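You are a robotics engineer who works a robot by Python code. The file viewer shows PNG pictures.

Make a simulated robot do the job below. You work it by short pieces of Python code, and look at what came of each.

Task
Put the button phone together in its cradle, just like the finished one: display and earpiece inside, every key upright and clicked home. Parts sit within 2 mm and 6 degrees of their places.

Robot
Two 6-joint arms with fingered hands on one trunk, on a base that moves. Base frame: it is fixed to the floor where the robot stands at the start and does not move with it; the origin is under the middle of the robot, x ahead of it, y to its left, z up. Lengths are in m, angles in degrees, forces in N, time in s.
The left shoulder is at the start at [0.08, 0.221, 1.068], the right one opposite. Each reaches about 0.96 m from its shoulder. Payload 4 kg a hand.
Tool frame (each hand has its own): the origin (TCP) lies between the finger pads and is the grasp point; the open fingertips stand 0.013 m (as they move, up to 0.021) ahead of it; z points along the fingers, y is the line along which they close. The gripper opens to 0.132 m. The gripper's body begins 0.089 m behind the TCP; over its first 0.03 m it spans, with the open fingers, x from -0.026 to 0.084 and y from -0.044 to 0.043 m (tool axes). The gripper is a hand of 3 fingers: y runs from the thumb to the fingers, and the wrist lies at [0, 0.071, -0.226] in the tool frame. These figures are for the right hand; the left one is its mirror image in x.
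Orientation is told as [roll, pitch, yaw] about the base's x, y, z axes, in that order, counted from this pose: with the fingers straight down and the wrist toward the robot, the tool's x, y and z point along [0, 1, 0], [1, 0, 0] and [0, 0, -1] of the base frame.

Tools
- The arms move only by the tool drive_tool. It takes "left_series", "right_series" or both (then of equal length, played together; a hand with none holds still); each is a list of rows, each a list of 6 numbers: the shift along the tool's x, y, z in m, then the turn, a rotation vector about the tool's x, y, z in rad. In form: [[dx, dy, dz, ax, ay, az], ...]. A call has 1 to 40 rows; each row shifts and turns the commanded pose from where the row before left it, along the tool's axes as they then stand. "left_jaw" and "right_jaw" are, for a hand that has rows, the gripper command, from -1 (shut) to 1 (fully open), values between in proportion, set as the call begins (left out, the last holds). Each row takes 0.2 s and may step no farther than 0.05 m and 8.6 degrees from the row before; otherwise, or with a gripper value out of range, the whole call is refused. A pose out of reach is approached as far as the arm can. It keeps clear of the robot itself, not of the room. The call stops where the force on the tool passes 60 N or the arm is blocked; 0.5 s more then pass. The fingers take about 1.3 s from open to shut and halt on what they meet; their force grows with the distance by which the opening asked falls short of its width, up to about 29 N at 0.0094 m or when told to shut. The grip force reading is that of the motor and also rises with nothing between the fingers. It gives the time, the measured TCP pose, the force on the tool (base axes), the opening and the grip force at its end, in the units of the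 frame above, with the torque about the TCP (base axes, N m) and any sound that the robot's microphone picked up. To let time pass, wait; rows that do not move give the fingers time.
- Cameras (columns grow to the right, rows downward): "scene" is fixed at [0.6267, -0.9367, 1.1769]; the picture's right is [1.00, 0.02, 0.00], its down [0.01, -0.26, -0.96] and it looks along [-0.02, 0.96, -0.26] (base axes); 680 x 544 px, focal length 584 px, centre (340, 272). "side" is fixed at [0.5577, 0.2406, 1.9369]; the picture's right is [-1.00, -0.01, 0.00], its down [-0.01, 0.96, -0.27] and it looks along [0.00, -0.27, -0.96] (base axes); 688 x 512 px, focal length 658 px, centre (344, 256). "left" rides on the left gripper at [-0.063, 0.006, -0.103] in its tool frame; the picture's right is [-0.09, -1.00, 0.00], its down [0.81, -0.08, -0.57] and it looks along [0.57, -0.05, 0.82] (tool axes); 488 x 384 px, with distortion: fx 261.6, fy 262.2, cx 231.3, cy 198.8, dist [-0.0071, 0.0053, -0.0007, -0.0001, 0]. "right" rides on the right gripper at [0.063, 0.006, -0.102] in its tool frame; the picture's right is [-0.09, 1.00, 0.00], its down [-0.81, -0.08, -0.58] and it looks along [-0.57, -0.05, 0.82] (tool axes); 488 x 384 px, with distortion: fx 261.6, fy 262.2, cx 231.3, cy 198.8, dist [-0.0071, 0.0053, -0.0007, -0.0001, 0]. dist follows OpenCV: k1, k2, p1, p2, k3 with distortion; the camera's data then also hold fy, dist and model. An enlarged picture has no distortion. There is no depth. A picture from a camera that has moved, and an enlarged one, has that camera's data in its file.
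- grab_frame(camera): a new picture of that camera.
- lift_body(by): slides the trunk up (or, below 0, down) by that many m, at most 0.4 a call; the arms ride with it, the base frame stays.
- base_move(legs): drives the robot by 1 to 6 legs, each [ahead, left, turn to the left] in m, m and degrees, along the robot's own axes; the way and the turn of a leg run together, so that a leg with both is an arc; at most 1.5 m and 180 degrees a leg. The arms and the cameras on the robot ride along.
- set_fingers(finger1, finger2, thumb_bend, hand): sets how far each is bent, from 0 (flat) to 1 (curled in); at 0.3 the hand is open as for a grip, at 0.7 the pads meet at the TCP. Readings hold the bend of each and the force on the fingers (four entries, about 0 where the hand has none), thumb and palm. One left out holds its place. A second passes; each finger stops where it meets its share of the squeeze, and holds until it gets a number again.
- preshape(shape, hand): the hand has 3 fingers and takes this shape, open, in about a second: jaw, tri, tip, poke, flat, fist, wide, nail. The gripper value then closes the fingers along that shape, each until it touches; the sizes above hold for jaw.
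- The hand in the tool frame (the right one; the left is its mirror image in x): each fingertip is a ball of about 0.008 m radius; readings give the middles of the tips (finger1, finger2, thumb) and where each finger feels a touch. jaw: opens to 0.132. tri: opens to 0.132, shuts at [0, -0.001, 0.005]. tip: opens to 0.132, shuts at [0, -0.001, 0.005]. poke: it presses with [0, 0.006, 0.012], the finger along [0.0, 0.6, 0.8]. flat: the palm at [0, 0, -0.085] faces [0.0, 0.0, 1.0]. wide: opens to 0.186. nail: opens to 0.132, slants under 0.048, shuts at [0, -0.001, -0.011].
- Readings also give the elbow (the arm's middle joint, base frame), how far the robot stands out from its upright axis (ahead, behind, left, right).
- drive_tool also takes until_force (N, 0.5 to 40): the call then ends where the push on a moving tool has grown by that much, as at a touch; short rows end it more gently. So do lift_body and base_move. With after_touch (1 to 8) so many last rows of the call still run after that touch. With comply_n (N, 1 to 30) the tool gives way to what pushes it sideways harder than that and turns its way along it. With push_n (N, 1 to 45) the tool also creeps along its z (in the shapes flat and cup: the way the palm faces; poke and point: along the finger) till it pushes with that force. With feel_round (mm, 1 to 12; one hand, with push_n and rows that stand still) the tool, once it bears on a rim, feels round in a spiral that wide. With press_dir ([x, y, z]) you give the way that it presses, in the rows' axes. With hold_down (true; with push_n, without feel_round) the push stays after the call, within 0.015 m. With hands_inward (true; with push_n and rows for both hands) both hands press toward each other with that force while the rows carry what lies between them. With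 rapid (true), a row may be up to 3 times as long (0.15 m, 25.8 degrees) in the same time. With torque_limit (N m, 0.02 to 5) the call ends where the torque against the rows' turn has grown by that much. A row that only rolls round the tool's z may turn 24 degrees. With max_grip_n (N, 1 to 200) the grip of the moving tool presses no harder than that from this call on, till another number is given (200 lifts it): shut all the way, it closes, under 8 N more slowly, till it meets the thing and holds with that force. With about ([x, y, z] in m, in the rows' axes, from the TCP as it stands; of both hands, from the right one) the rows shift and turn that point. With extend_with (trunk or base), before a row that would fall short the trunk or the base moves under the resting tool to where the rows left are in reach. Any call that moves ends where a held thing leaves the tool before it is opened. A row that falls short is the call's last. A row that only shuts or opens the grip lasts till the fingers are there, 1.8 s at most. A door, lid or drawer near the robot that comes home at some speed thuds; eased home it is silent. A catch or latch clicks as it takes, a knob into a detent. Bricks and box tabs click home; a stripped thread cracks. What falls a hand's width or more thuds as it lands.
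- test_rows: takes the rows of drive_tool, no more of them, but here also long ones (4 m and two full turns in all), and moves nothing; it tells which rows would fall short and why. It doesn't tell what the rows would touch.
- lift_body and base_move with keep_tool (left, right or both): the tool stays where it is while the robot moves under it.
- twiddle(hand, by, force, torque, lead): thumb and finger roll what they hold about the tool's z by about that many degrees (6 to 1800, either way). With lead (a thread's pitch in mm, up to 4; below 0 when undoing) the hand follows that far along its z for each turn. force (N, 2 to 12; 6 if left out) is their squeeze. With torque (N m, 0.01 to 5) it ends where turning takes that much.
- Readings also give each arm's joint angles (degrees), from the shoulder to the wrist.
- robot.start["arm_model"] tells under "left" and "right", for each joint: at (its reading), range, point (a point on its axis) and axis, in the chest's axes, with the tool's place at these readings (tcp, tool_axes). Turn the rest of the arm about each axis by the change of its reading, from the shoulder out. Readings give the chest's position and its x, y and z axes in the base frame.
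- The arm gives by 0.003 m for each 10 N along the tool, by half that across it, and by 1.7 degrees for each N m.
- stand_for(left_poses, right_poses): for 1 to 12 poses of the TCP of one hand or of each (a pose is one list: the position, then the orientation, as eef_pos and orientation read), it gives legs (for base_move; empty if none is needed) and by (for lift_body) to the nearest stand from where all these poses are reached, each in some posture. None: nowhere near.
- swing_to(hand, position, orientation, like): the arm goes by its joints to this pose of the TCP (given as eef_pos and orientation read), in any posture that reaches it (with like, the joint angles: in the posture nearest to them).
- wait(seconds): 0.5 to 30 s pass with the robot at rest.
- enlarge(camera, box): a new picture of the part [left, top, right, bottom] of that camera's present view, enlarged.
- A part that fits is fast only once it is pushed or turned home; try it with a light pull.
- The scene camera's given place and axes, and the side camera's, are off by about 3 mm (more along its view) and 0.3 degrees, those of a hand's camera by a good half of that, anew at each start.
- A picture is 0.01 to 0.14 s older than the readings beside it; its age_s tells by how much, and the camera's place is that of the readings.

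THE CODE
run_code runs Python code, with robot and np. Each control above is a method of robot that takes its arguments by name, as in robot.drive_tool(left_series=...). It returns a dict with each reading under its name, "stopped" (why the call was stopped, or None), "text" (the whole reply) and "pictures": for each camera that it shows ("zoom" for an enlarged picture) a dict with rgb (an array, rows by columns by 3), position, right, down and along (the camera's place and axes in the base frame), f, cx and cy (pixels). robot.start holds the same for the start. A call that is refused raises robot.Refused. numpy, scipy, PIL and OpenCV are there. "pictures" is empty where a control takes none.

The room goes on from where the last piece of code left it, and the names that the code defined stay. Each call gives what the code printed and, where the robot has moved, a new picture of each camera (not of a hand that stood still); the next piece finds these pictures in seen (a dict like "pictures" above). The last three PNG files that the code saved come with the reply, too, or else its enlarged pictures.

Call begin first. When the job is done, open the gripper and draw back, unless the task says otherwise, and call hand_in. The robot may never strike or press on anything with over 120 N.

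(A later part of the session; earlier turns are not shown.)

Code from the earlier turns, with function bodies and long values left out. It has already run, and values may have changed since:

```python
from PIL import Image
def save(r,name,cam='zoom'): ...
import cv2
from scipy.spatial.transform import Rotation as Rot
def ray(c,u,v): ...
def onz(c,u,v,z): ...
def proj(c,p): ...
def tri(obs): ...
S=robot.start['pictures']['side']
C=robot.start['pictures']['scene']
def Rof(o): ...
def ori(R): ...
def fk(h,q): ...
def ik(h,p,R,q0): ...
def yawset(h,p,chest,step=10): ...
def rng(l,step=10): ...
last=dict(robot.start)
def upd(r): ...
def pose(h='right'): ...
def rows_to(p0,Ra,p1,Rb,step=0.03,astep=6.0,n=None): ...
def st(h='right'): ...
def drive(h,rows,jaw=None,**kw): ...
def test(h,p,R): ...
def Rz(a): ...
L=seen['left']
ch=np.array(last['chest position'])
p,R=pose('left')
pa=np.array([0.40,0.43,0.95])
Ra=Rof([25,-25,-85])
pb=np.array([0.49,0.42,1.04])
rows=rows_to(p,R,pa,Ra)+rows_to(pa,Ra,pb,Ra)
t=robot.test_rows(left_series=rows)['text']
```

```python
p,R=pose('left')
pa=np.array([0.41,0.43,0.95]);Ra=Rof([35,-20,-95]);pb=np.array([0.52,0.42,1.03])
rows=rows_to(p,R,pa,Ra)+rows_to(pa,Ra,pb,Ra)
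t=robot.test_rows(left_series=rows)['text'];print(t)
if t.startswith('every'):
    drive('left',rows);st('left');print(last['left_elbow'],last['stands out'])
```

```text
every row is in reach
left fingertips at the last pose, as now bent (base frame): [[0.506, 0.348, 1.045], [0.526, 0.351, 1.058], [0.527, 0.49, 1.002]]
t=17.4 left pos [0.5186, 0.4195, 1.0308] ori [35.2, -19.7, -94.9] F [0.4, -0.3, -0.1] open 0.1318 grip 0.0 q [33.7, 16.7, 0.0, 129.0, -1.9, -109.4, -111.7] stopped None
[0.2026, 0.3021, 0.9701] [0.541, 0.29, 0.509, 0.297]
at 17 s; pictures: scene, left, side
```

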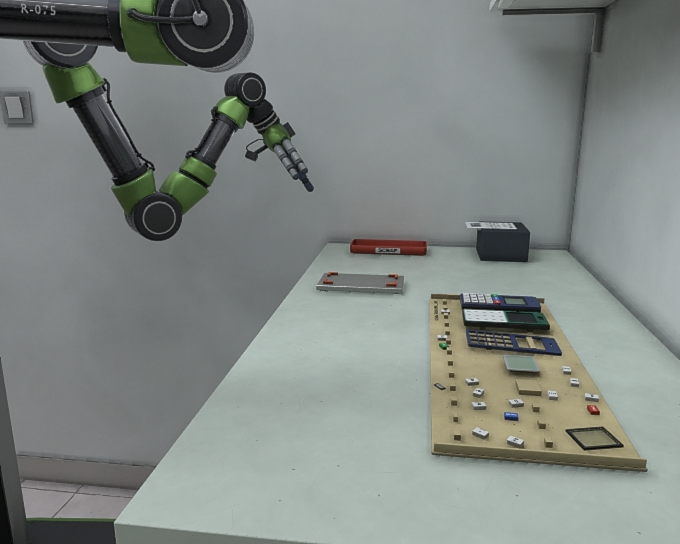

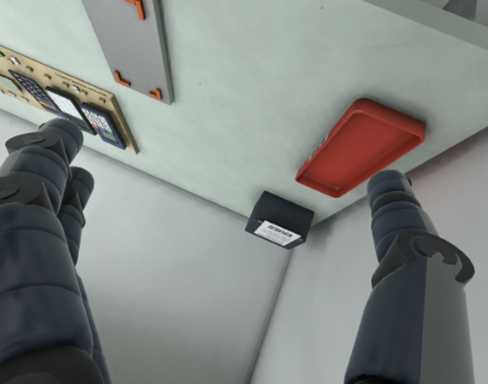

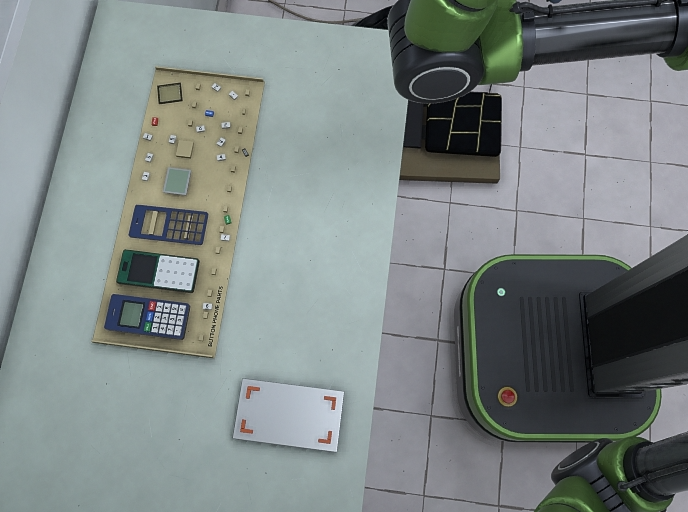

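```python
r=upd(robot.base_move(legs=[[0,0.02,-6.8],[0.18,0.02,0]]));print(r['text'])
```

```text
time: 20.5
left_eef_pos: [0.7495, 0.3681, 1.0302]
left_orientation: [35.3, -19.7, -102.1]
left_force: [0.0, -1.3, -0.7]
left_torque: [-0.01, 0.0, -0.01]
left_opening: 0.1318
left_finger_force: 0.0
left_shape: jaw
left_bend: [0.3, 0.3, 0.3]
left_finger forces: [0.1, 0.0, 0.0, 0.1, 0.0, 0.0]
left_fingertips: [[-0.0121, 0.0738, 0.0053], [0.0117, 0.0741, 0.0054], [0.0, -0.075, 0.0034]]
left_joint angles: [33.8, 16.6, 0.0, 129.0, -1.9, -109.2, -111.7]
left_elbow: [0.4208, 0.2898, 0.9649]
right_eef_pos: [0.4309, -0.2152, 1.3778]
right_orientation: [0.0, 0.0, -7.1]
right_force: [-0.5, -0.1, -0.4]
right_torque: [0.03, -0.04, 0.06]
right_opening: 0.1316
right_finger_force: 0.1
right_shape: jaw
right_bend: [0.3, 0.3, 0.3]
right_finger forces: [0.1, 0.1, 0.0, 0.0, 0.0, 0.1]
right_fingertips: [[0.0123, 0.074, 0.0048], [-0.0121, 0.0735, 0.0054], [0.0003, -0.0751, 0.0037]]
right_joint angles: [-4.4, 78.4, 0.0, 127.0, -3.1, 114.7, 2.1]
right_elbow: [0.6097, -0.2302, 1.2778]
trunk travel left (down, up): [-0.569, 0.271]
robot x, y, heading: [0.1847, 0.0157, -6.8]
stands out: [0.54, 0.29, 0.509, 0.297]
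chest position: [0.1861, 0.0175, 1.3165]
chest axes: [[0.9922, -0.1245, -0.002], [0.1245, 0.9922, -0.0006], [0.0021, 0.0003, 1.0]]
at 20 s; pictures: scene, right, left, side
```

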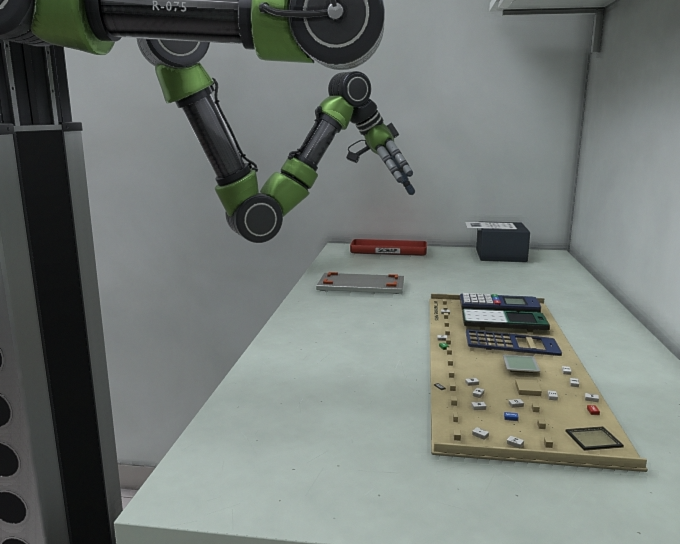

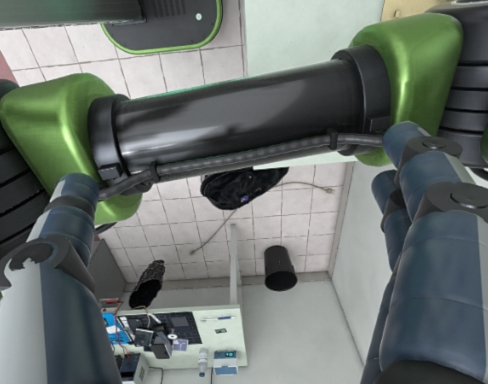

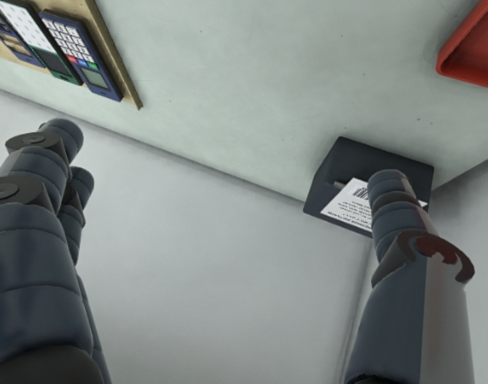

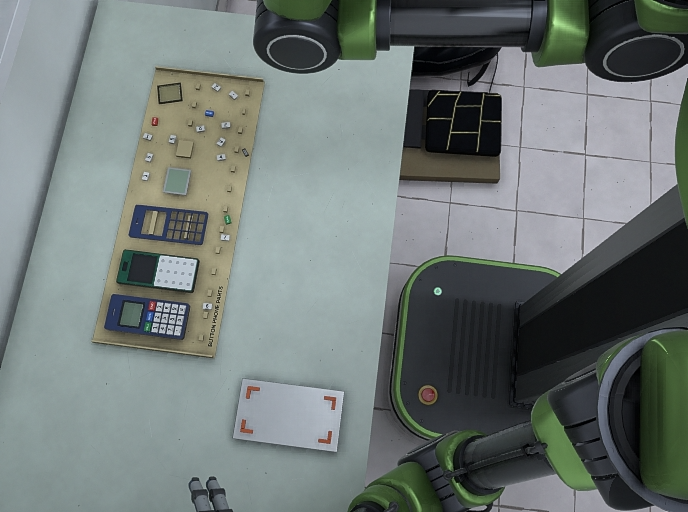

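```python
def chest(): return np.array(last['chest position']),np.array(last['chest axes']).T
def wik(p,R,q0=None,h='right'):
    c,A=chest()
    if q0 is None:q0=last[h+'_joint angles']
    q,e=ik(h,A.T@(np.array(p)-c),A.T@R,q0)
    return q,e,(A@fk(h,q)[2].T).T+c
for y in (120,140,150,160):
  for q0 in ([0,40,0,50,60,-70,120],[0,40,0,50,-60,-70,-120]):
    q,e,pts=wik([0.78,-0.12,1.05],Rof([0,0,y]),q0)
    if e<1e-3: print(y,q.round(),pts[3])
q,e,pts=wik([0.76,-0.12,1.05],Rof([0,0,150]),[0,40,0,50,-20,-70,-150])
if e>1e-3: q,e,pts=wik([0.76,-0.12,1.05],Rof([0,0,150]),[0,40,0,50,20,-70,150])
print(q,e)
r=upd(robot.swing_to(hand='right',position=[0.76,-0.12,1.05],orientation=[0,0,150],like=q.tolist()));st()
```

```text
140 [ -23.   37.    0.  102.  -34. -110. -145.] [ 0.4831 -0.1426  1.0414]
150 [ -22.   36.    0.  104.  -28. -107. -152.] [ 0.4793 -0.1478  1.0367]
160 [ -21.   35.    0.  106.  -22. -105. -159.] [ 0.4764 -0.1535  1.033 ]
[ -22.5219   34.1458    0.      108.2257  -29.0001 -109.3596 -152.6044] 5.26410701241143e-10
Traceback (most recent call last):
  File "code15", line 15, in <module>
    r=upd(robot.swing_to(hand='right',position=[0.76,-0.12,1.05],orientation=[0,0,150],like=q.tolist()));st()
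          ~~~~~~~~~~~~~~^^^^^^^^^^^^^^^^^^^^^^^^^^^^^^^^^^^^^^^^^^^^^^^^^^^^^^^^^^^^^^^^^^^^^^^^^^^^^^^
Refused: it found no way there; nothing moved
at 20 s; pictures: scene, side
```

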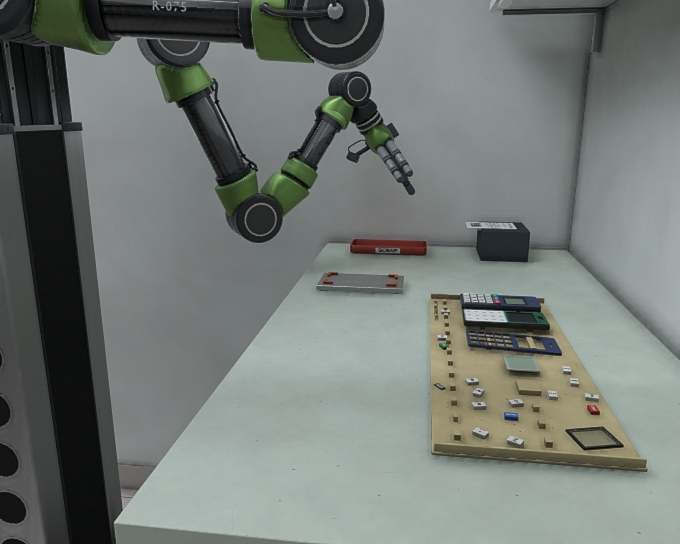

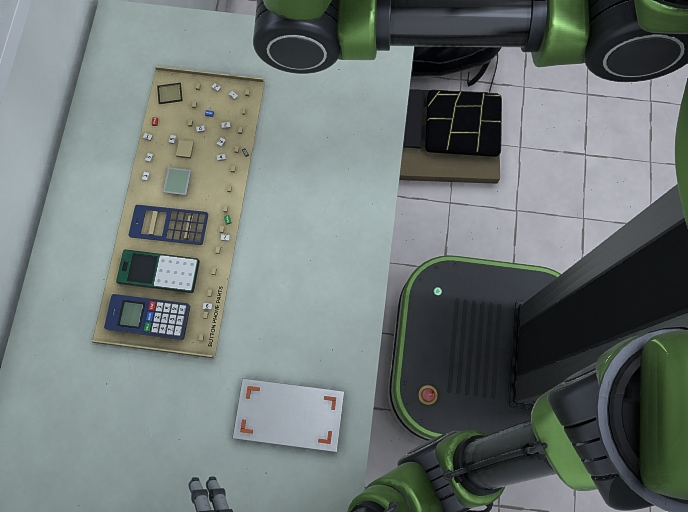

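```python
def wfk(q,h='right'):
    c,A=chest();a,b,pts=fk(h,q);return A@a+c,A@b,(A@pts.T).T+c
wps=[[-10,45,0,130,-3,95,0],[-12,22,0,130,-10,60,-20],[-14,18,0,130,-15,20,-50],[-16,18,0,130,-20,-25,-85],[-18,18,0,128,-25,-70,-120],[-20,22,0,120,-29,-105,-150]]
for q in wps:
    a,b,pts=wfk(q);print(a,ori(b).round(),pts[3],pts[5])
def swingq(q,h='right'):
    a,b,_=wfk(q,h)
    return upd(robot.swing_to(hand=h,position=a.tolist(),orientation=ori(b).tolist(),like=[float(x) for x in q]))
for q in wps:
    swingq(q);st()
```

```text
[ 0.376  -0.1942  1.325 ] [-0. 50. -0.] [ 0.527  -0.1976  1.0785] [ 0.5943 -0.1942  1.416 ]
[ 0.418  -0.1255  1.4032] [161.  71. 141.] [ 0.4104 -0.1972  0.9833] [ 0.6036 -0.1808  1.2676]
[ 0.5931 -0.0677  1.4557] [-163.   38.  134.] [ 0.3863 -0.1939  0.9718] [ 0.598  -0.1685  1.2419]
[ 0.7858 -0.0698  1.3539] [-113.   26.  121.] [ 0.3856 -0.1887  0.9718] [ 0.5963 -0.1559  1.2419]
[ 0.8149 -0.1233  1.1306] [-50.  23. 130.] [ 0.3847 -0.1834  0.9718] [ 0.6032 -0.1415  1.2343]
[ 0.7181 -0.1559  1.0091] [ -3.   4. 147.] [ 0.4067 -0.173   0.9833] [ 0.6409 -0.1195  1.2296]
Traceback (most recent call last):
  File "code16", line 11, in <module>
    swingq(q);st()
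    ~~~~~~^^^
  File "code16", line 9, in swingq
    return upd(robot.swing_to(hand=h,position=a.tolist(),orientation=ori(b).tolist(),like=[float(x) for x in q]))
               ~~~~~~~~~~~~~~^^^^^^^^^^^^^^^^^^^^^^^^^^^^^^^^^^^^^^^^^^^^^^^^^^^^^^^^^^^^^^^^^^^^^^^^^^^^^^^^^^^
Refused: it found no way there; nothing moved
at 20 s; pictures: scene, side
```

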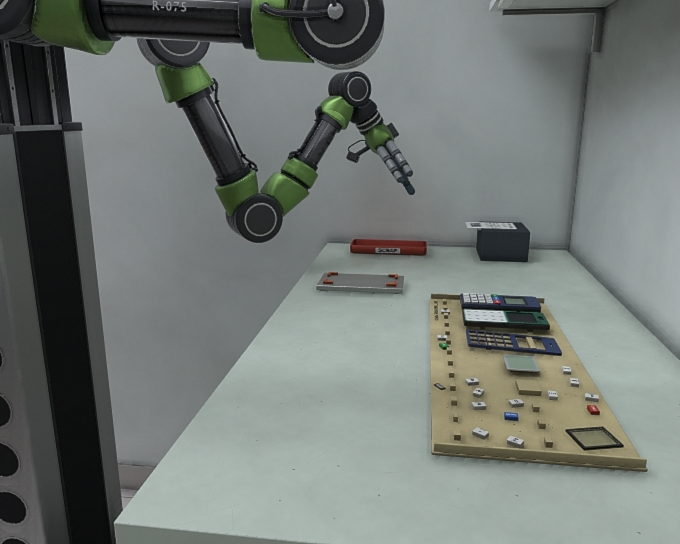

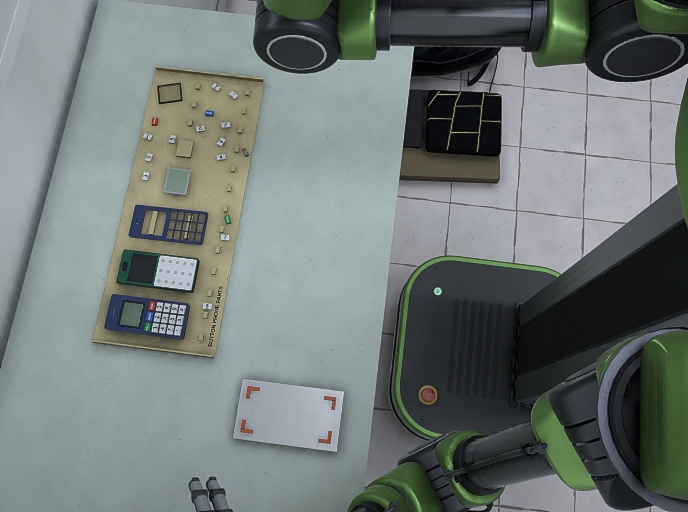

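```python
def rows_q(qa,qb,h='right',n=20):
    rows=[];pp,RR,_=wfk(qa,h)
    for i in range(1,n+1):
        a,b,_=wfk(np.array(qa)+(np.array(qb)-np.array(qa))*i/n,h)
        rows+=rows_to(pp,RR,a,b,step=0.045,astep=8);pp,RR=a,b
    return rows
qa=last['right_joint angles'];qb=[-8,50,0,110,-5,70,0]
print(wfk(qb)[0],wfk(qb)[2][[3,5]])
rows=rows_q(qa,qb,n=16)
t=robot.test_rows(right_series=rows)['text'];print(t)
if t.startswith('every'):
    drive('right',rows);st()
```

```text
[ 0.4743 -0.188   1.4837] [[ 0.5469 -0.2075  1.1049]
 [ 0.6993 -0.2052  1.4134]]
every row is in reach
right fingertips at the last pose, as now bent (base frame): [[0.472, -0.179, 1.409], [0.471, -0.202, 1.409], [0.473, -0.186, 1.558]]
t=25.0 right pos [0.4771, -0.1879, 1.4829] ori [-85.2, 88.0, -88.9] F [0.0, 0.0, -0.2] open 0.1316 grip 0.1 q [-8.0, 49.9, 0.0, 110.4, -5.0, 69.9, 0.4] stopped None
at 25 s; pictures: scene, right, side
```

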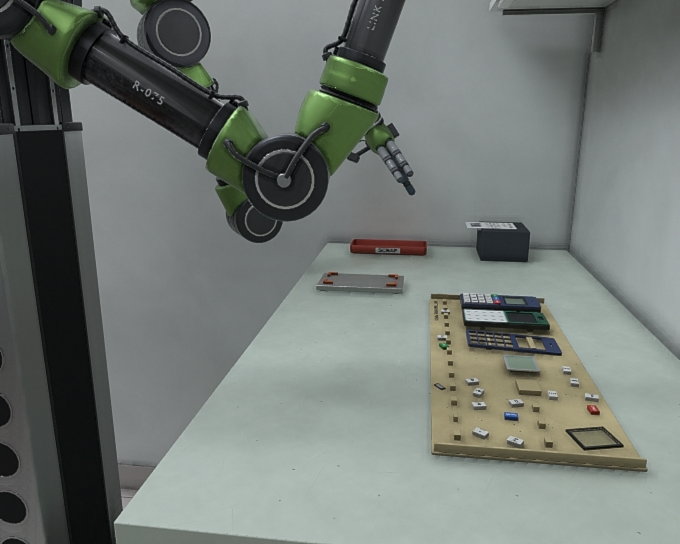

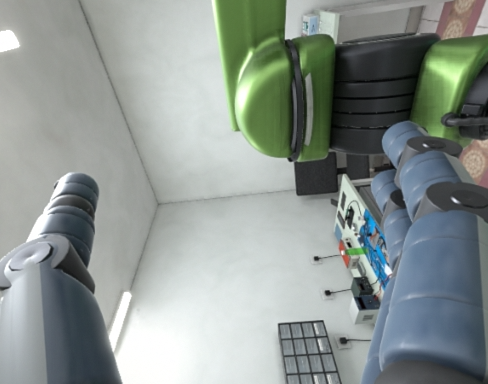

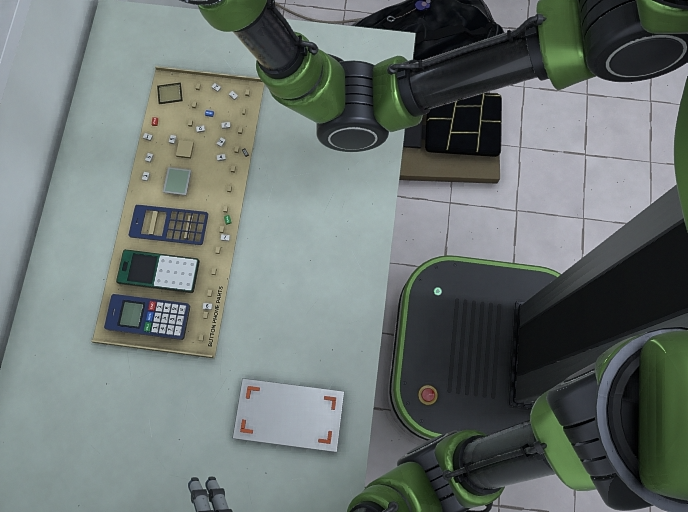

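```python
wps=[[-12,25,0,120,-10,40,-20],[-14,20,0,128,-15,10,-50],[-16,18,0,130,-20,-25,-85],[-18,18,0,128,-25,-70,-120],[-20,25,0,116,-29,-105,-150]]
for q in wps:
    swingq(q);st()
```

```text
Traceback (most recent call last):
  File "code18", line 4, in <module>
    swingq(q);st()
    ~~~~~~^^^
  File "code16", line 9, in swingq
    return upd(robot.swing_to(hand=h,position=a.tolist(),orientation=ori(b).tolist(),like=[float(x) for x in q]))
               ~~~~~~~~~~~~~~^^^^^^^^^^^^^^^^^^^^^^^^^^^^^^^^^^^^^^^^^^^^^^^^^^^^^^^^^^^^^^^^^^^^^^^^^^^^^^^^^^^
Refused: it found no way there; nothing moved
at 25 s; pictures: scene, side
```

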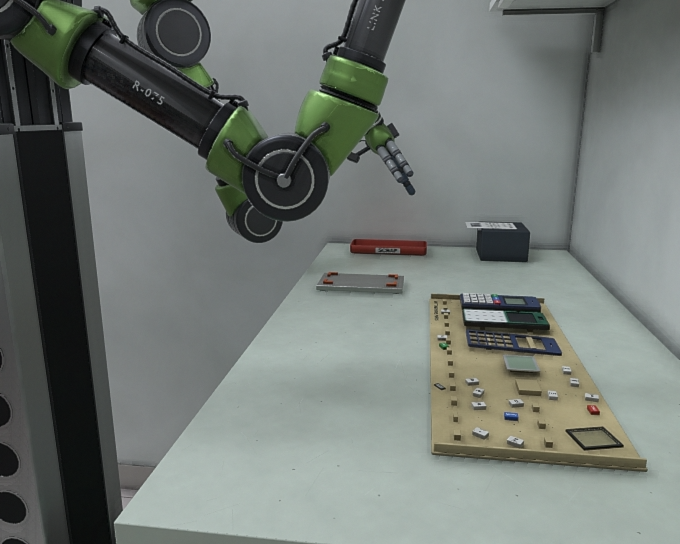

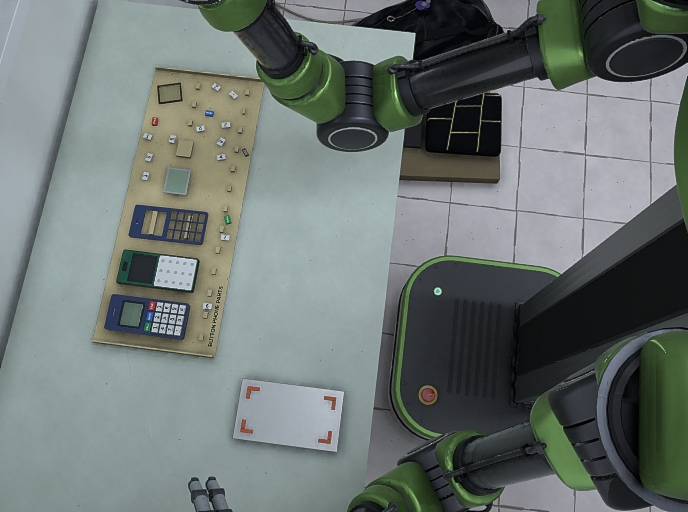

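```python
def goq(qb,h='right',n=16):
    qa=last[h+'_joint angles'];rows=rows_q(qa,qb,h,n=n)
    t=robot.test_rows(**{h+'_series':rows})['text']
    if t.startswith('every'):
        drive(h,rows);st(h);return True
    print(t);return False
for q in [[-12,28,0,118,-5,20,0],[-14,24,0,122,-5,-30,0]]:
    print(wfk(q)[0],wfk(q)[2][[3,5]])
    if not goq(q):break
```

```text
[ 0.6318 -0.1651  1.4991] [[ 0.4458 -0.1948  1.0033]
 [ 0.6677 -0.1759  1.2657]]
t=28.8 right pos [0.6342, -0.1665, 1.4969] ori [-177.3, 25.8, -178.5] F [0.4, -0.8, -0.2] open 0.1316 grip 0.0 q [-11.9, 27.9, 0.0, 118.0, -3.8, 20.1, -1.3] stopped None
[ 0.7992 -0.1475  1.4294] [[ 0.4227 -0.19    0.9895]
 [ 0.6437 -0.1634  1.2519]]
t=32.6 right pos [0.7928, -0.1455, 1.4383] ori [-177.1, -22.2, -178.4] F [-11.8, -0.9, 11.0] open 0.1306 grip 0.1 q [-14.1, 24.6, 0.0, 121.8, -5.2, -28.8, 0.2] stopped None
at 33 s; pictures: scene, right, side
```

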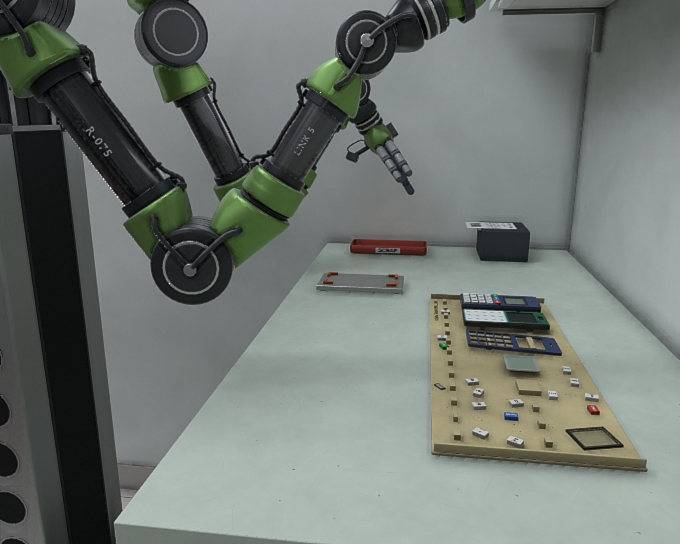

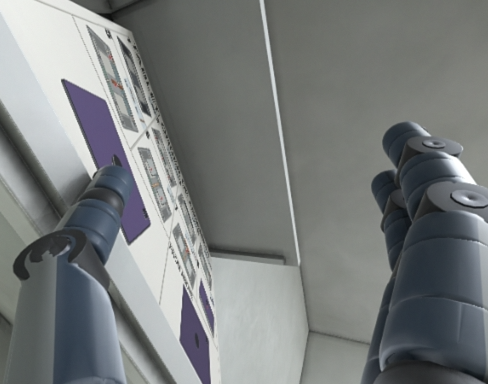

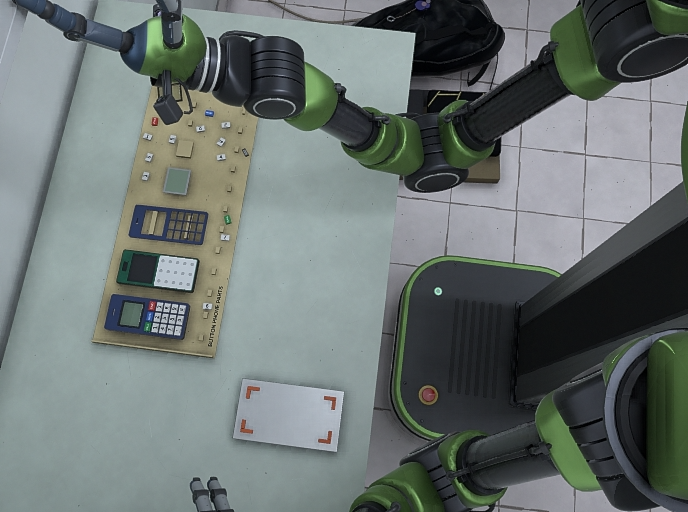

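```python
p,R=pose()
print('thumb',p+R@np.array(last['right_fingertips'][2]))
rows=rows_to(p,R,p+[-0.03,0,0.012],R,step=0.01)+rows_to(p,R,p+[-0.07,0,-0.02],R,step=0.02)
print(robot.test_rows(right_series=rows)['text'])
r=drive('right',rows);st();print(r['text'])
```

```text
thumb [ 0.8506 -0.1435  1.4234]
every row is in reach
right fingertips at the last pose, as now bent (base frame): [[0.636, -0.135, 1.458], [0.637, -0.159, 1.46], [0.759, -0.143, 1.408]]
t=34.9 right pos [0.7015, -0.1451, 1.4266] ori [-176.8, -24.3, -178.4] F [0.3, 0.2, 0.3] open 0.1319 grip 0.0 q [-16.5, 13.7, 0.0, 140.1, -7.6, -38.2, 0.6] stopped None
time: 34.9
left_eef_pos: [0.7511, 0.3695, 1.0298]
left_orientation: [35.2, -19.8, -102.1]
left_force: [-0.4, 1.0, -0.2]
left_torque: [-0.01, 0.04, -0.02]
left_opening: 0.1318
left_finger_force: 0.0
left_shape: jaw
left_bend: [0.3, 0.3, 0.3]
left_finger forces: [0.1, 0.0, 0.0, 0.1, 0.1, 0.1]
left_fingertips: [[-0.0121, 0.0738, 0.0053], [0.0117, 0.0741, 0.0054], [0.0, -0.075, 0.0034]]
left_joint angles: [33.7, 16.7, 0.0, 128.9, -2.0, -109.2, -111.7]
left_elbow: [0.4208, 0.2898, 0.9649]
right_eef_pos: [0.7015, -0.1451, 1.4266]
right_orientation: [-176.8, -24.3, -178.4]
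right_force: [0.3, 0.2, 0.3]
right_torque: [-0.02, 0.02, 0.02]
right_opening: 0.1319
right_finger_force: 0.0
right_shape: jaw
right_bend: [0.3, 0.3, 0.27]
right_finger forces: [0.0, 0.0, 0.1, 0.0, 0.1, 0.1]
right_fingertips: [[0.0123, 0.074, 0.0048], [-0.0121, 0.0735, 0.0054], [0.0003, -0.0746, 0.0036]]
right_joint angles: [-16.5, 13.7, 0.0, 140.1, -7.6, -38.2, 0.6]
right_elbow: [0.3596, -0.1915, 0.9604]
right joints allow a turn about the tool's z of: [160.0, -150.0]
trunk travel left (down, up): [-0.569, 0.271]
robot x, y, heading: [0.1847, 0.0157, -6.8]
stands out: [0.618, 0.29, 0.509, 0.309]
chest position: [0.1866, 0.0175, 1.317]
chest axes: [[0.9922, -0.1245, -0.002], [0.1245, 0.9922, -0.0008], [0.0021, 0.0006, 1.0]]
at 35 s; pictures: scene, right, side
```

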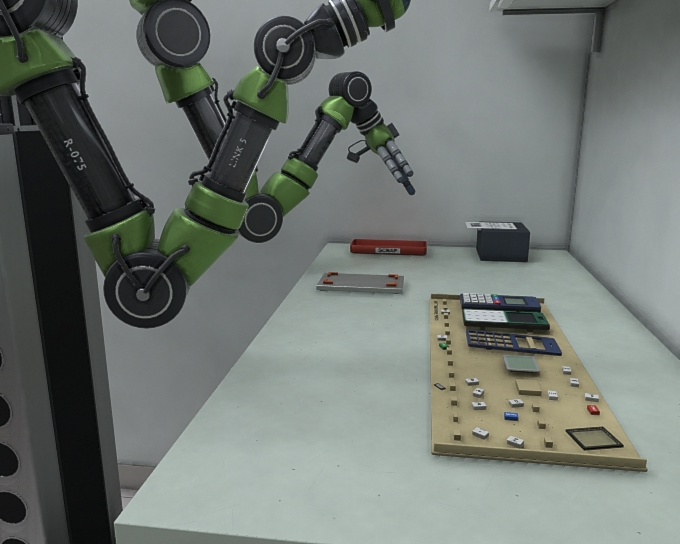

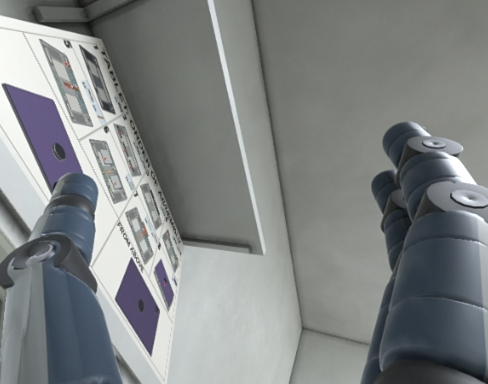

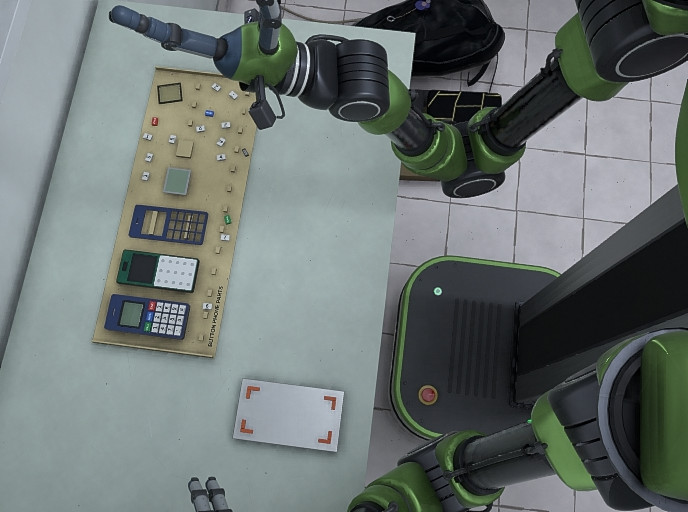

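```python
HP=np.array([[0,.085,.013],[0,-.085,.013],[.09,0,-.1],[.09,.04,-.13],[.09,-.04,-.13],[-.03,0,-.12],[0,.08,-.08],[0,-.08,-.08]])
def clear(q,h='right'):
    a,b,pts=wfk(q,h)
    hp=HP*[1 if h=='right' else -1,1,1]
    P=[(a+b@x,0.01) for x in hp]+[(pts[5],0.07),(pts[3],0.075),((pts[3]+pts[5])/2,0.05)]
    m={'shelf':9,'table':9,'wallL':9}
    for p,r in P:
        xs=0.855+(p[1]+0.144)*0.12
        m['shelf']=min(m['shelf'],np.hypot(max(xs-p[0],0),max(1.39-p[2],0))-r)
        xt=0.426+(p[1]+0.514)*0.1195
        m['table']=min(m['table'],np.hypot(max(xt-p[0],0),max(p[2]-0.84,0))-r)
        m['wallL']=min(m['wallL'],0.684-0.126*p[0]-p[1]-r)
    return m
def clearpath(qa,qb,h='right',n=12):
    ms=[clear(np.array(qa)+(np.array(qb)-np.array(qa))*i/n,h) for i in range(n+1)]
    return {k:round(min(m[k] for m in ms),3) for k in ms[0]}
for q in [[-16.5,13,0,139,-7,-100,0],[-18,18,0,128,-20,-105,-80],[-20,27,0,113,-29,-105,-150]]:
    c=clearpath(last['right_joint angles'],q);print(c)
    if min(c.values())<0.04:break
    if not goq(q):break
```

```text
{'shelf': np.float64(0.048), 'table': np.float64(0.086), 'wallL': np.float64(0.652)}
t=39.1 right pos [0.7782, -0.1513, 1.1775] ori [-123.5, -86.2, 126.8] F [-0.1, 0.3, 0.1] open 0.1319 grip 0.1 q [-16.4, 12.5, 0.0, 138.8, -6.8, -99.3, 0.1] stopped None
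{'shelf': np.float64(0.133), 'table': np.float64(0.08), 'wallL': np.float64(0.597)}
t=42.9 right pos [0.7719, -0.101, 1.0692] ori [-48.9, -24.1, 105.5] F [-0.8, 0.6, -0.3] open 0.1319 grip 0.0 q [-17.8, 18.0, 0.0, 127.9, -19.9, -104.8, -79.9] stopped None
{'shelf': np.float64(0.166), 'table': np.float64(0.079), 'wallL': np.float64(0.598)}
t=46.6 right pos [0.7495, -0.1492, 1.0167] ori [-1.1, 2.2, 147.2] F [-0.3, -0.4, -0.1] open 0.1319 grip 0.0 q [-20.0, 27.2, 0.0, 113.0, -29.1, -105.1, -150.5] stopped None
at 47 s; pictures: scene, right, side
```

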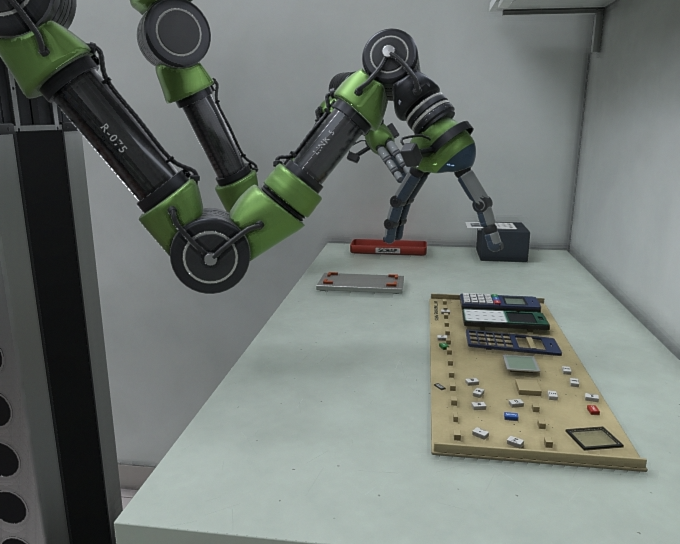

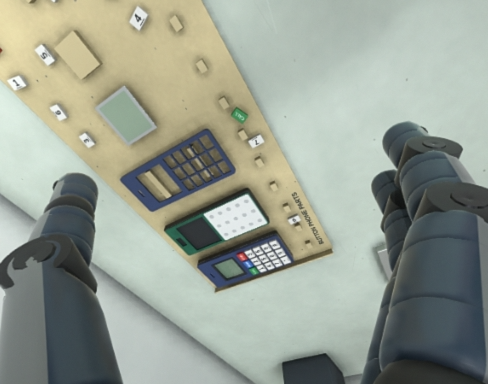

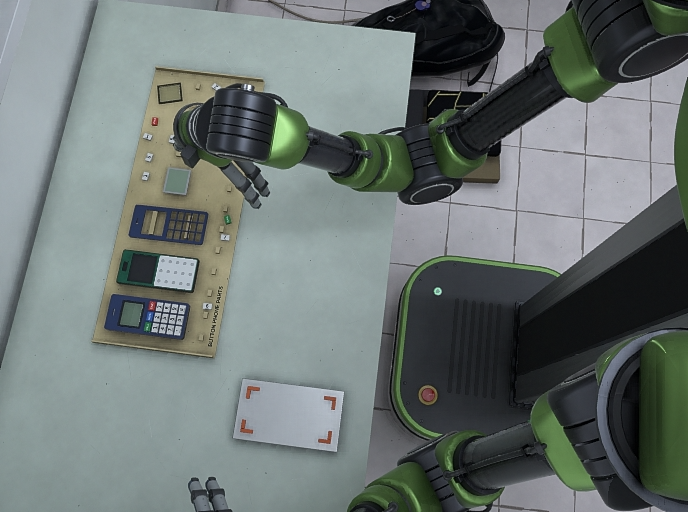

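```python
def pathok(p0,Ra,p1,Rb,h='right',q=None):
    rv=Rot.from_matrix(Ra.T@Rb).as_rotvec();n=max(2,int(max(np.linalg.norm(p1-p0)/0.04,np.linalg.norm(rv)/0.2))+1)
    q=last[h+'_joint angles'] if q is None else q
    for i in range(1,n+1):
        q2,e,pts=wik(p0+(p1-p0)*i/n,Ra@Rot.from_rotvec(rv*i/n).as_matrix(),q,h)
        if e>2e-3: return False,f'ik fail at {i}/{n} q={q2.round()} e={e:.4f}'
        q=q2;el=pts[3];xt=0.426+(el[1]+0.514)*0.1195
        if np.hypot(max(xt-el[0],0),max(el[2]-0.84,0))<0.095: return False,f'elbow low {el}'
        if clear(q,h)['shelf']<0.03: return False,'shelf'
    return True,q
def go(p1,o=None,h='right',step=0.03,astep=7,jaw=None,check=True,**kw):
    p0,Ra=pose(h);p1=np.array(p1,float)
    Rb=Ra if o is None else (Rof([0,0,o]) if np.isscalar(o) else (Rof(o) if np.ndim(o)==1 else o))
    if check:
        ok,msg=pathok(p0,Ra,p1,Rb,h)
        if not ok: raise RuntimeError(msg)
    r=drive(h,rows_to(p0,Ra,p1,Rb,step,astep),jaw=jaw,**kw)
    if r['stopped']: print('STOPPED',r['stopped'])
    return r
def still(n=1,jaw=None,h='right',**kw): return drive(h,[[0]*6]*n,jaw=jaw,**kw)
def zoom(cam,box): return robot.enlarge(camera=cam,box=[float(b) for b in box])['pictures']['zoom']
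def zat(cam,p,w,hh=None):
    c={'side':S,'scene':C}[cam];u,v=proj(c,p);hh=hh or w*0.78
    return zoom(cam,[round(u-w/2),round(v-hh/2),round(u+w/2),round(v+hh/2)])
def sv(z,name): Image.fromarray(z['rgb'] if isinstance(z,dict) else z).save(name)
go([0.70,-0.25,0.95],150);st()
r=upd(robot.preshape(shape='nail',hand='right'));print(last['right_fingertips'],last['right_opening'])
for j in (-0.2,-0.4,-0.6,-0.75,-0.85,-1,-0.8):
    still(1,jaw=j);print(j,last['right_opening'],last['right_fingertips'],last['right_bend'],last['right_finger_force'])
p,R=pose()
sv(zat('scene',p,110),'a.png');sv(zoom('right',[160,110,320,236]),'b.png')
```

```text
t=48.1 right pos [0.6989, -0.2503, 0.9471] ori [-0.4, 0.1, 149.8] F [1.0, -0.1, 0.3] open 0.1319 grip 0.0 q [-6.8, 14.1, 0.0, 120.3, -18.7, -97.6, -158.7] stopped None
[[0.0123, 0.074, 0.0048], [-0.0121, 0.0735, 0.0054], [0.0003, -0.0746, 0.0036]] 0.1319
-0.2 0.0523 [[0.0121, 0.0336, -0.0082], [-0.0119, 0.0341, -0.0079], [-0.0003, -0.0344, -0.0088]] [0.57, 0.57, 0.48] 0.2
-0.4 0.0392 [[0.0117, 0.0272, -0.011], [-0.0118, 0.0271, -0.0105], [-0.0002, -0.0278, -0.0121]] [0.63, 0.63, 0.48] 0.1
-0.6 0.0252 [[0.0122, 0.0197, -0.0121], [-0.0121, 0.0198, -0.0116], [-0.0003, -0.0202, -0.0146]] [0.69, 0.69, 0.48] 0.0
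-0.75 0.0148 [[0.0112, 0.0137, -0.0113], [-0.0111, 0.0144, -0.0118], [-0.0008, -0.0127, -0.0135]] [0.72, 0.72, 0.53] 0.1
-0.85 0.0108 [[0.0123, 0.0128, -0.0125], [-0.0118, 0.0127, -0.0124], [-0.0003, -0.0134, -0.0125]] [0.72, 0.72, 0.54] 0.1
-1 0.0 [[0.012, 0.0022, -0.0131], [-0.0128, 0.002, -0.0128], [0.0004, 0.0, -0.0156]] [0.78, 0.78, 0.63] 29.0
-0.8 0.0125 [[0.0115, 0.0148, -0.0108], [-0.0123, 0.0144, -0.0106], [0.0003, -0.0146, -0.0117]] [0.72, 0.72, 0.53] 0.1
at 57 s; pictures: scene, right, side, a.png, b.png
```

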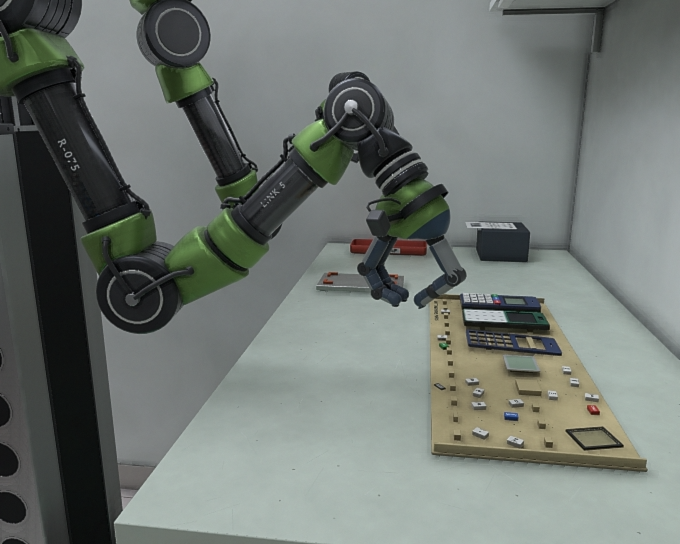

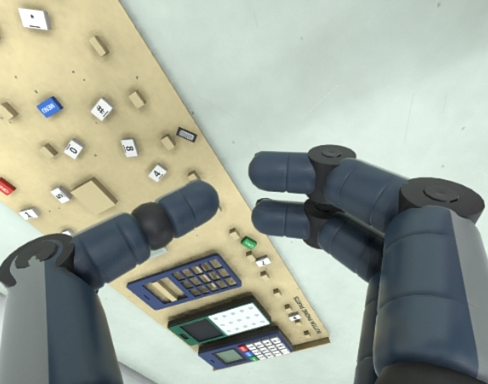

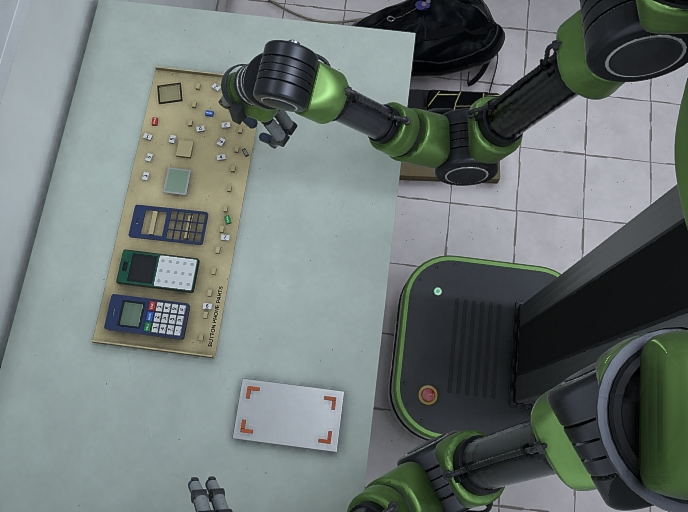

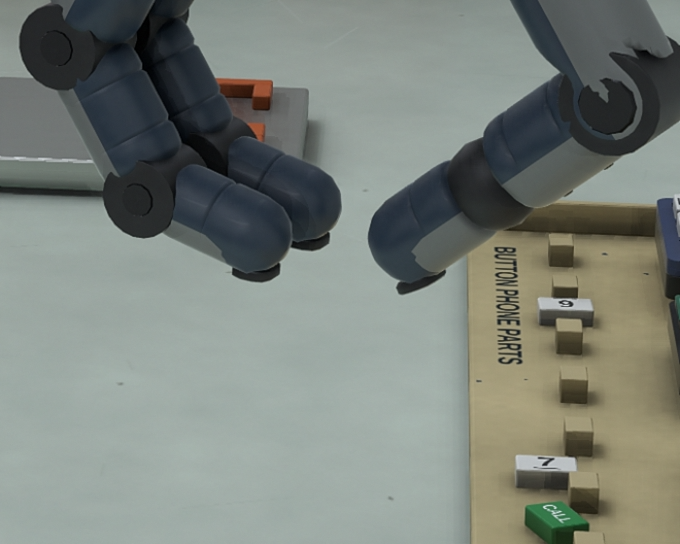

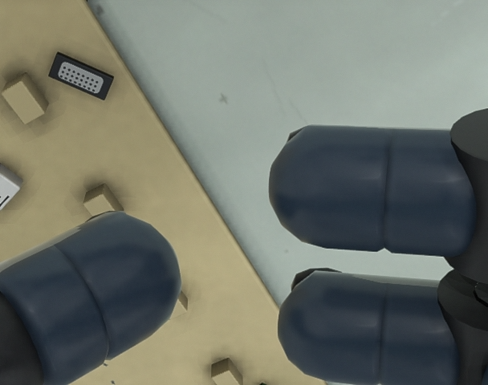

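```python
ims=[]
go(pose()[0],158)
for sh in ('tip','tri','nail'):
    r=upd(robot.preshape(shape=sh,hand='right'));print(sh,last['right_fingertips'],last['right_opening'])
    for j in (-0.6,-0.85):
        still(1,jaw=j);print(j,last['right_opening'],last['right_fingertips'],last['right_bend'],last['right_finger_force'])
    p,R=pose()
    a=zat('scene',p,110)['rgb'];b=zoom('right',[160,110,320,236])['rgb']
    ims.append(np.hstack([a,cv2.resize(b,(691,544))]))
for i,im in enumerate(ims): sv(im,f'{"abc"[i]}.png')
```

```text
tip [[0.0121, 0.0726, 0.006], [-0.0117, 0.0723, 0.0067], [-0.0004, -0.0742, 0.0051]] 0.1313
-0.6 0.0266 [[0.0124, 0.0202, 0.0036], [-0.012, 0.0206, 0.0041], [0.0002, -0.0196, 0.0029]] [0.63, 0.63, 0.62] 0.0
-0.85 0.0078 [[0.0121, 0.0124, 0.0045], [-0.0123, 0.0113, 0.0046], [0.0004, -0.0124, 0.0037]] [0.67, 0.67, 0.68] 0.0
tri [[0.0117, 0.0722, 0.0059], [-0.0117, 0.0718, 0.0057], [-0.0003, -0.074, 0.0051]] 0.1313
-0.6 0.0257 [[0.0123, 0.0206, 0.0058], [-0.0113, 0.0207, 0.0044], [0.0008, -0.0223, 0.0042]] [0.62, 0.62, 0.62] 0.0
-0.85 0.0084 [[0.0116, 0.0074, 0.0046], [-0.0118, 0.0079, 0.0043], [0.0002, -0.0088, 0.0014]] [0.7, 0.7, 0.68] 0.0
nail [[0.0115, 0.0731, 0.0063], [-0.0131, 0.0718, 0.0062], [-0.0004, -0.0732, 0.0045]] 0.1308
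-0.6 0.0257 [[0.012, 0.021, -0.0115], [-0.012, 0.0205, -0.0104], [0.0003, -0.0218, -0.0115]] [0.67, 0.68, 0.48] 0.1
-0.85 0.0107 [[0.0121, 0.0127, -0.0103], [-0.0124, 0.0136, -0.0114], [0.0005, -0.0135, -0.0121]] [0.72, 0.72, 0.53] 0.1
at 73 s; pictures: scene, right, side, a.png, b.png, c.png
```

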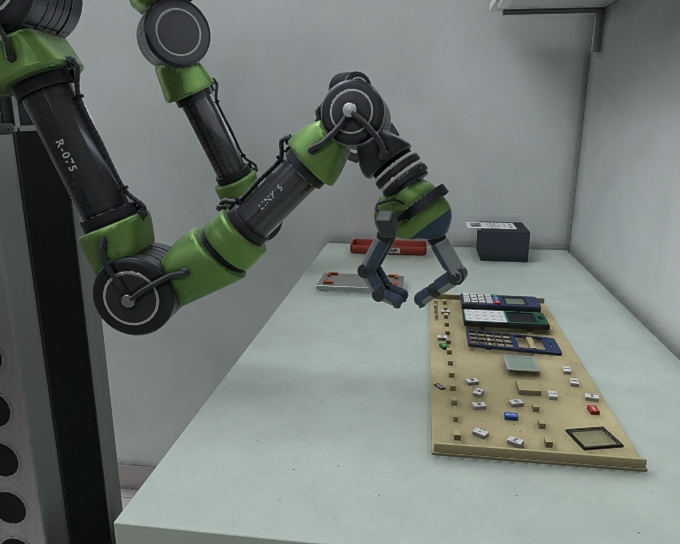

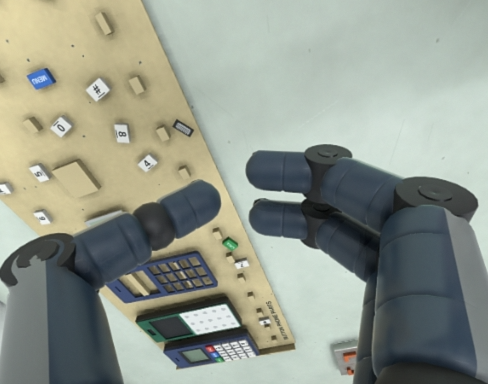

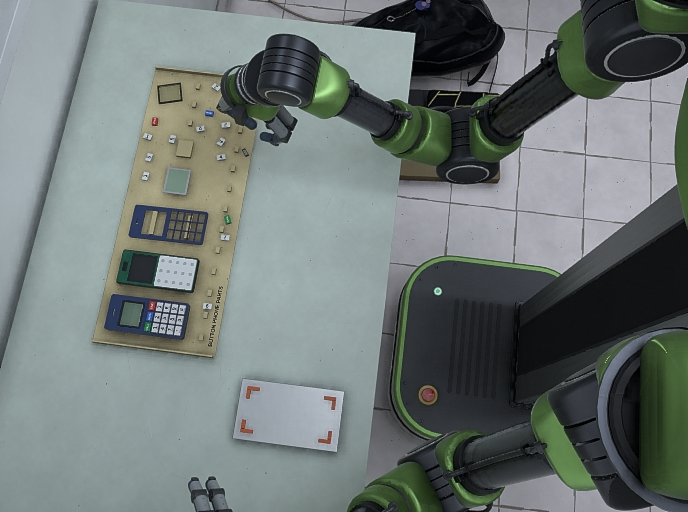

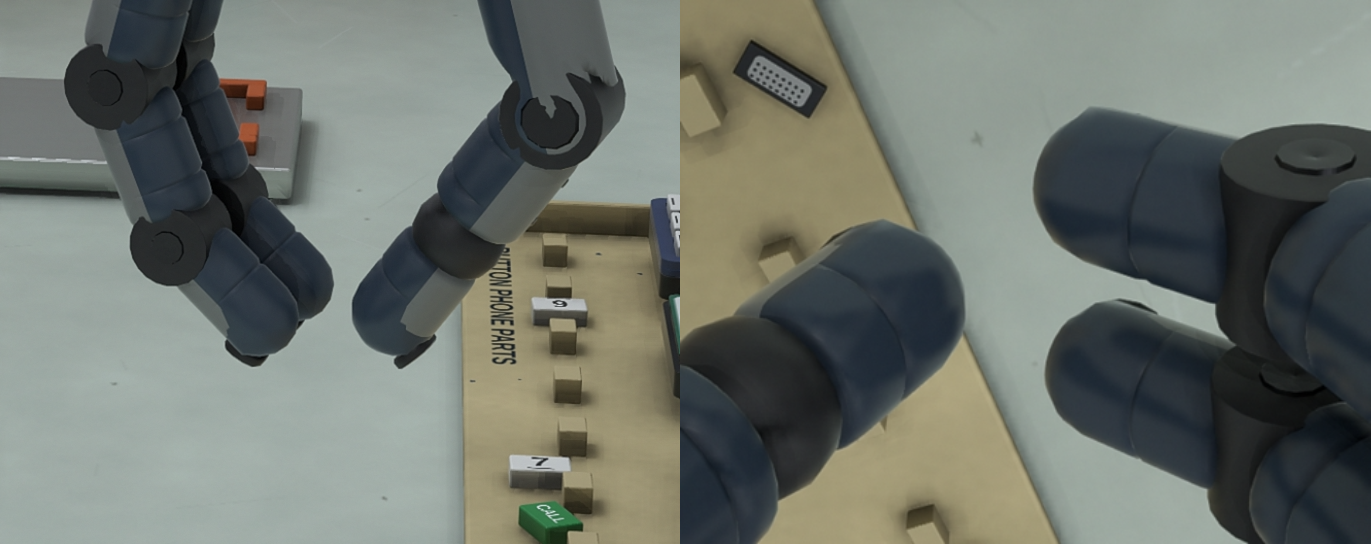

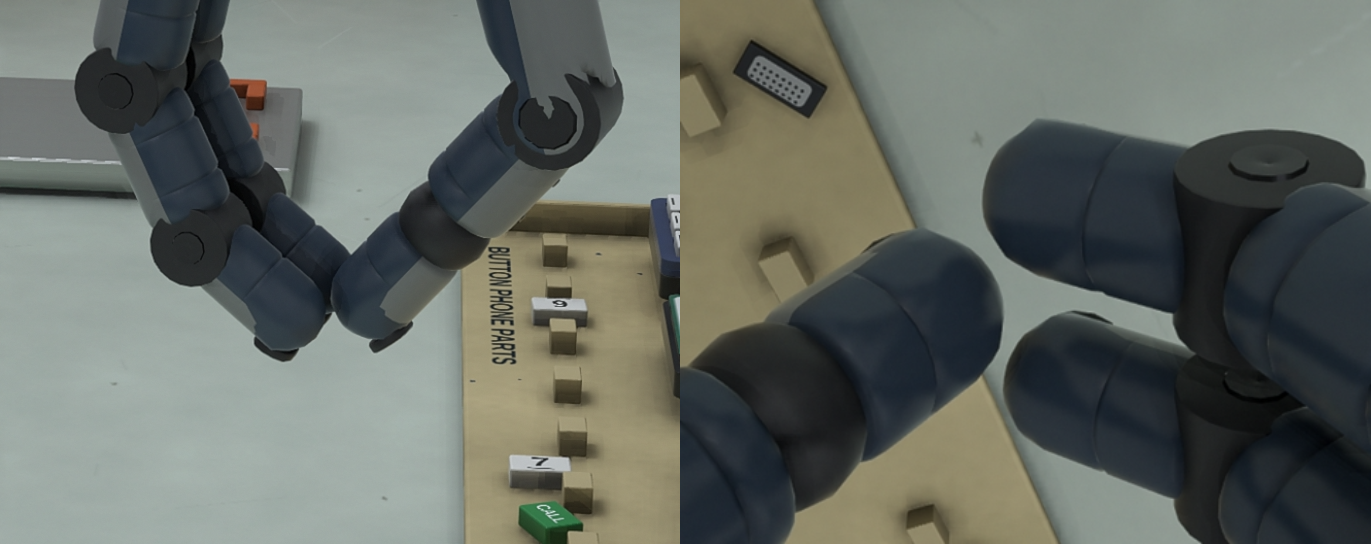

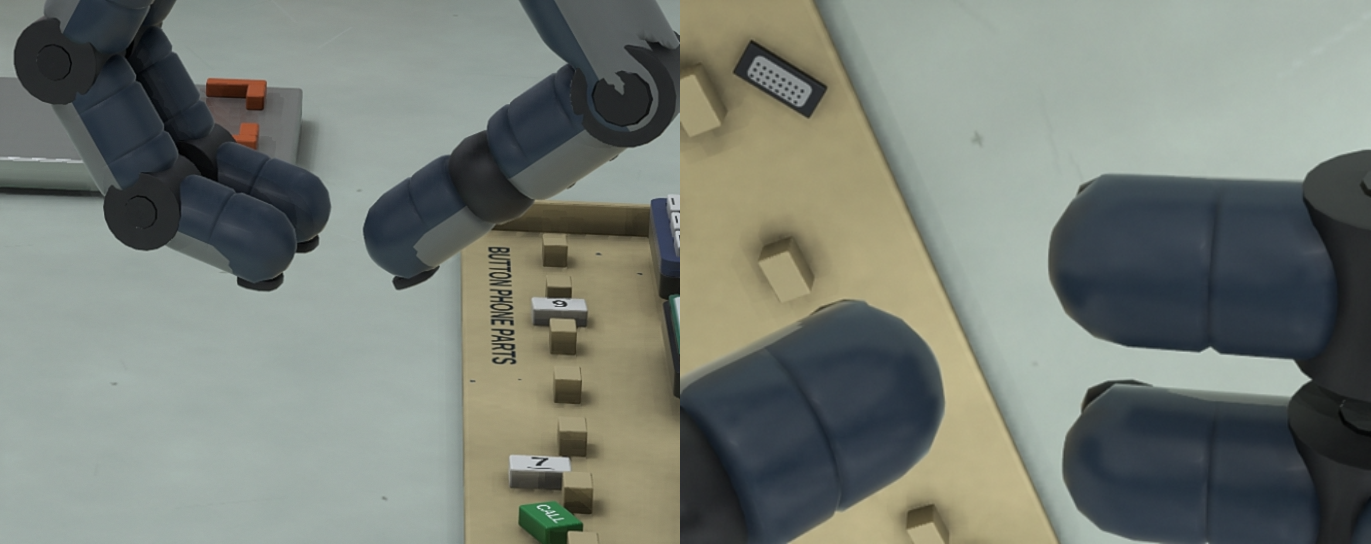

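```python
p,R=pose()
for a in (45,60,75):
    Rt=Rot.from_euler('x',-a,degrees=True).as_matrix()@Rof([0,0,160])
    print(a,Rt[:,2],pathok(p,R,np.array([0.72,-0.38,1.02]),Rt))
```

```text
45 [ 0.     -0.7071 -0.7071] (False, 'ik fail at 1/4 q=[  -7.   15.    0.  120.  -23.  -95. -172.] e=0.0020')
60 [ 0.    -0.866 -0.5  ] (False, 'ik fail at 2/6 q=[ -11.   14.    0.  119.  -33.  -91. -172.] e=0.0131')
75 [ 0.     -0.9659 -0.2588] (False, 'ik fail at 2/7 q=[ -12.   14.    0.  118.  -35.  -91. -172.] e=0.0106')
at 73 s; pictures: none, as the robot has not moved
```

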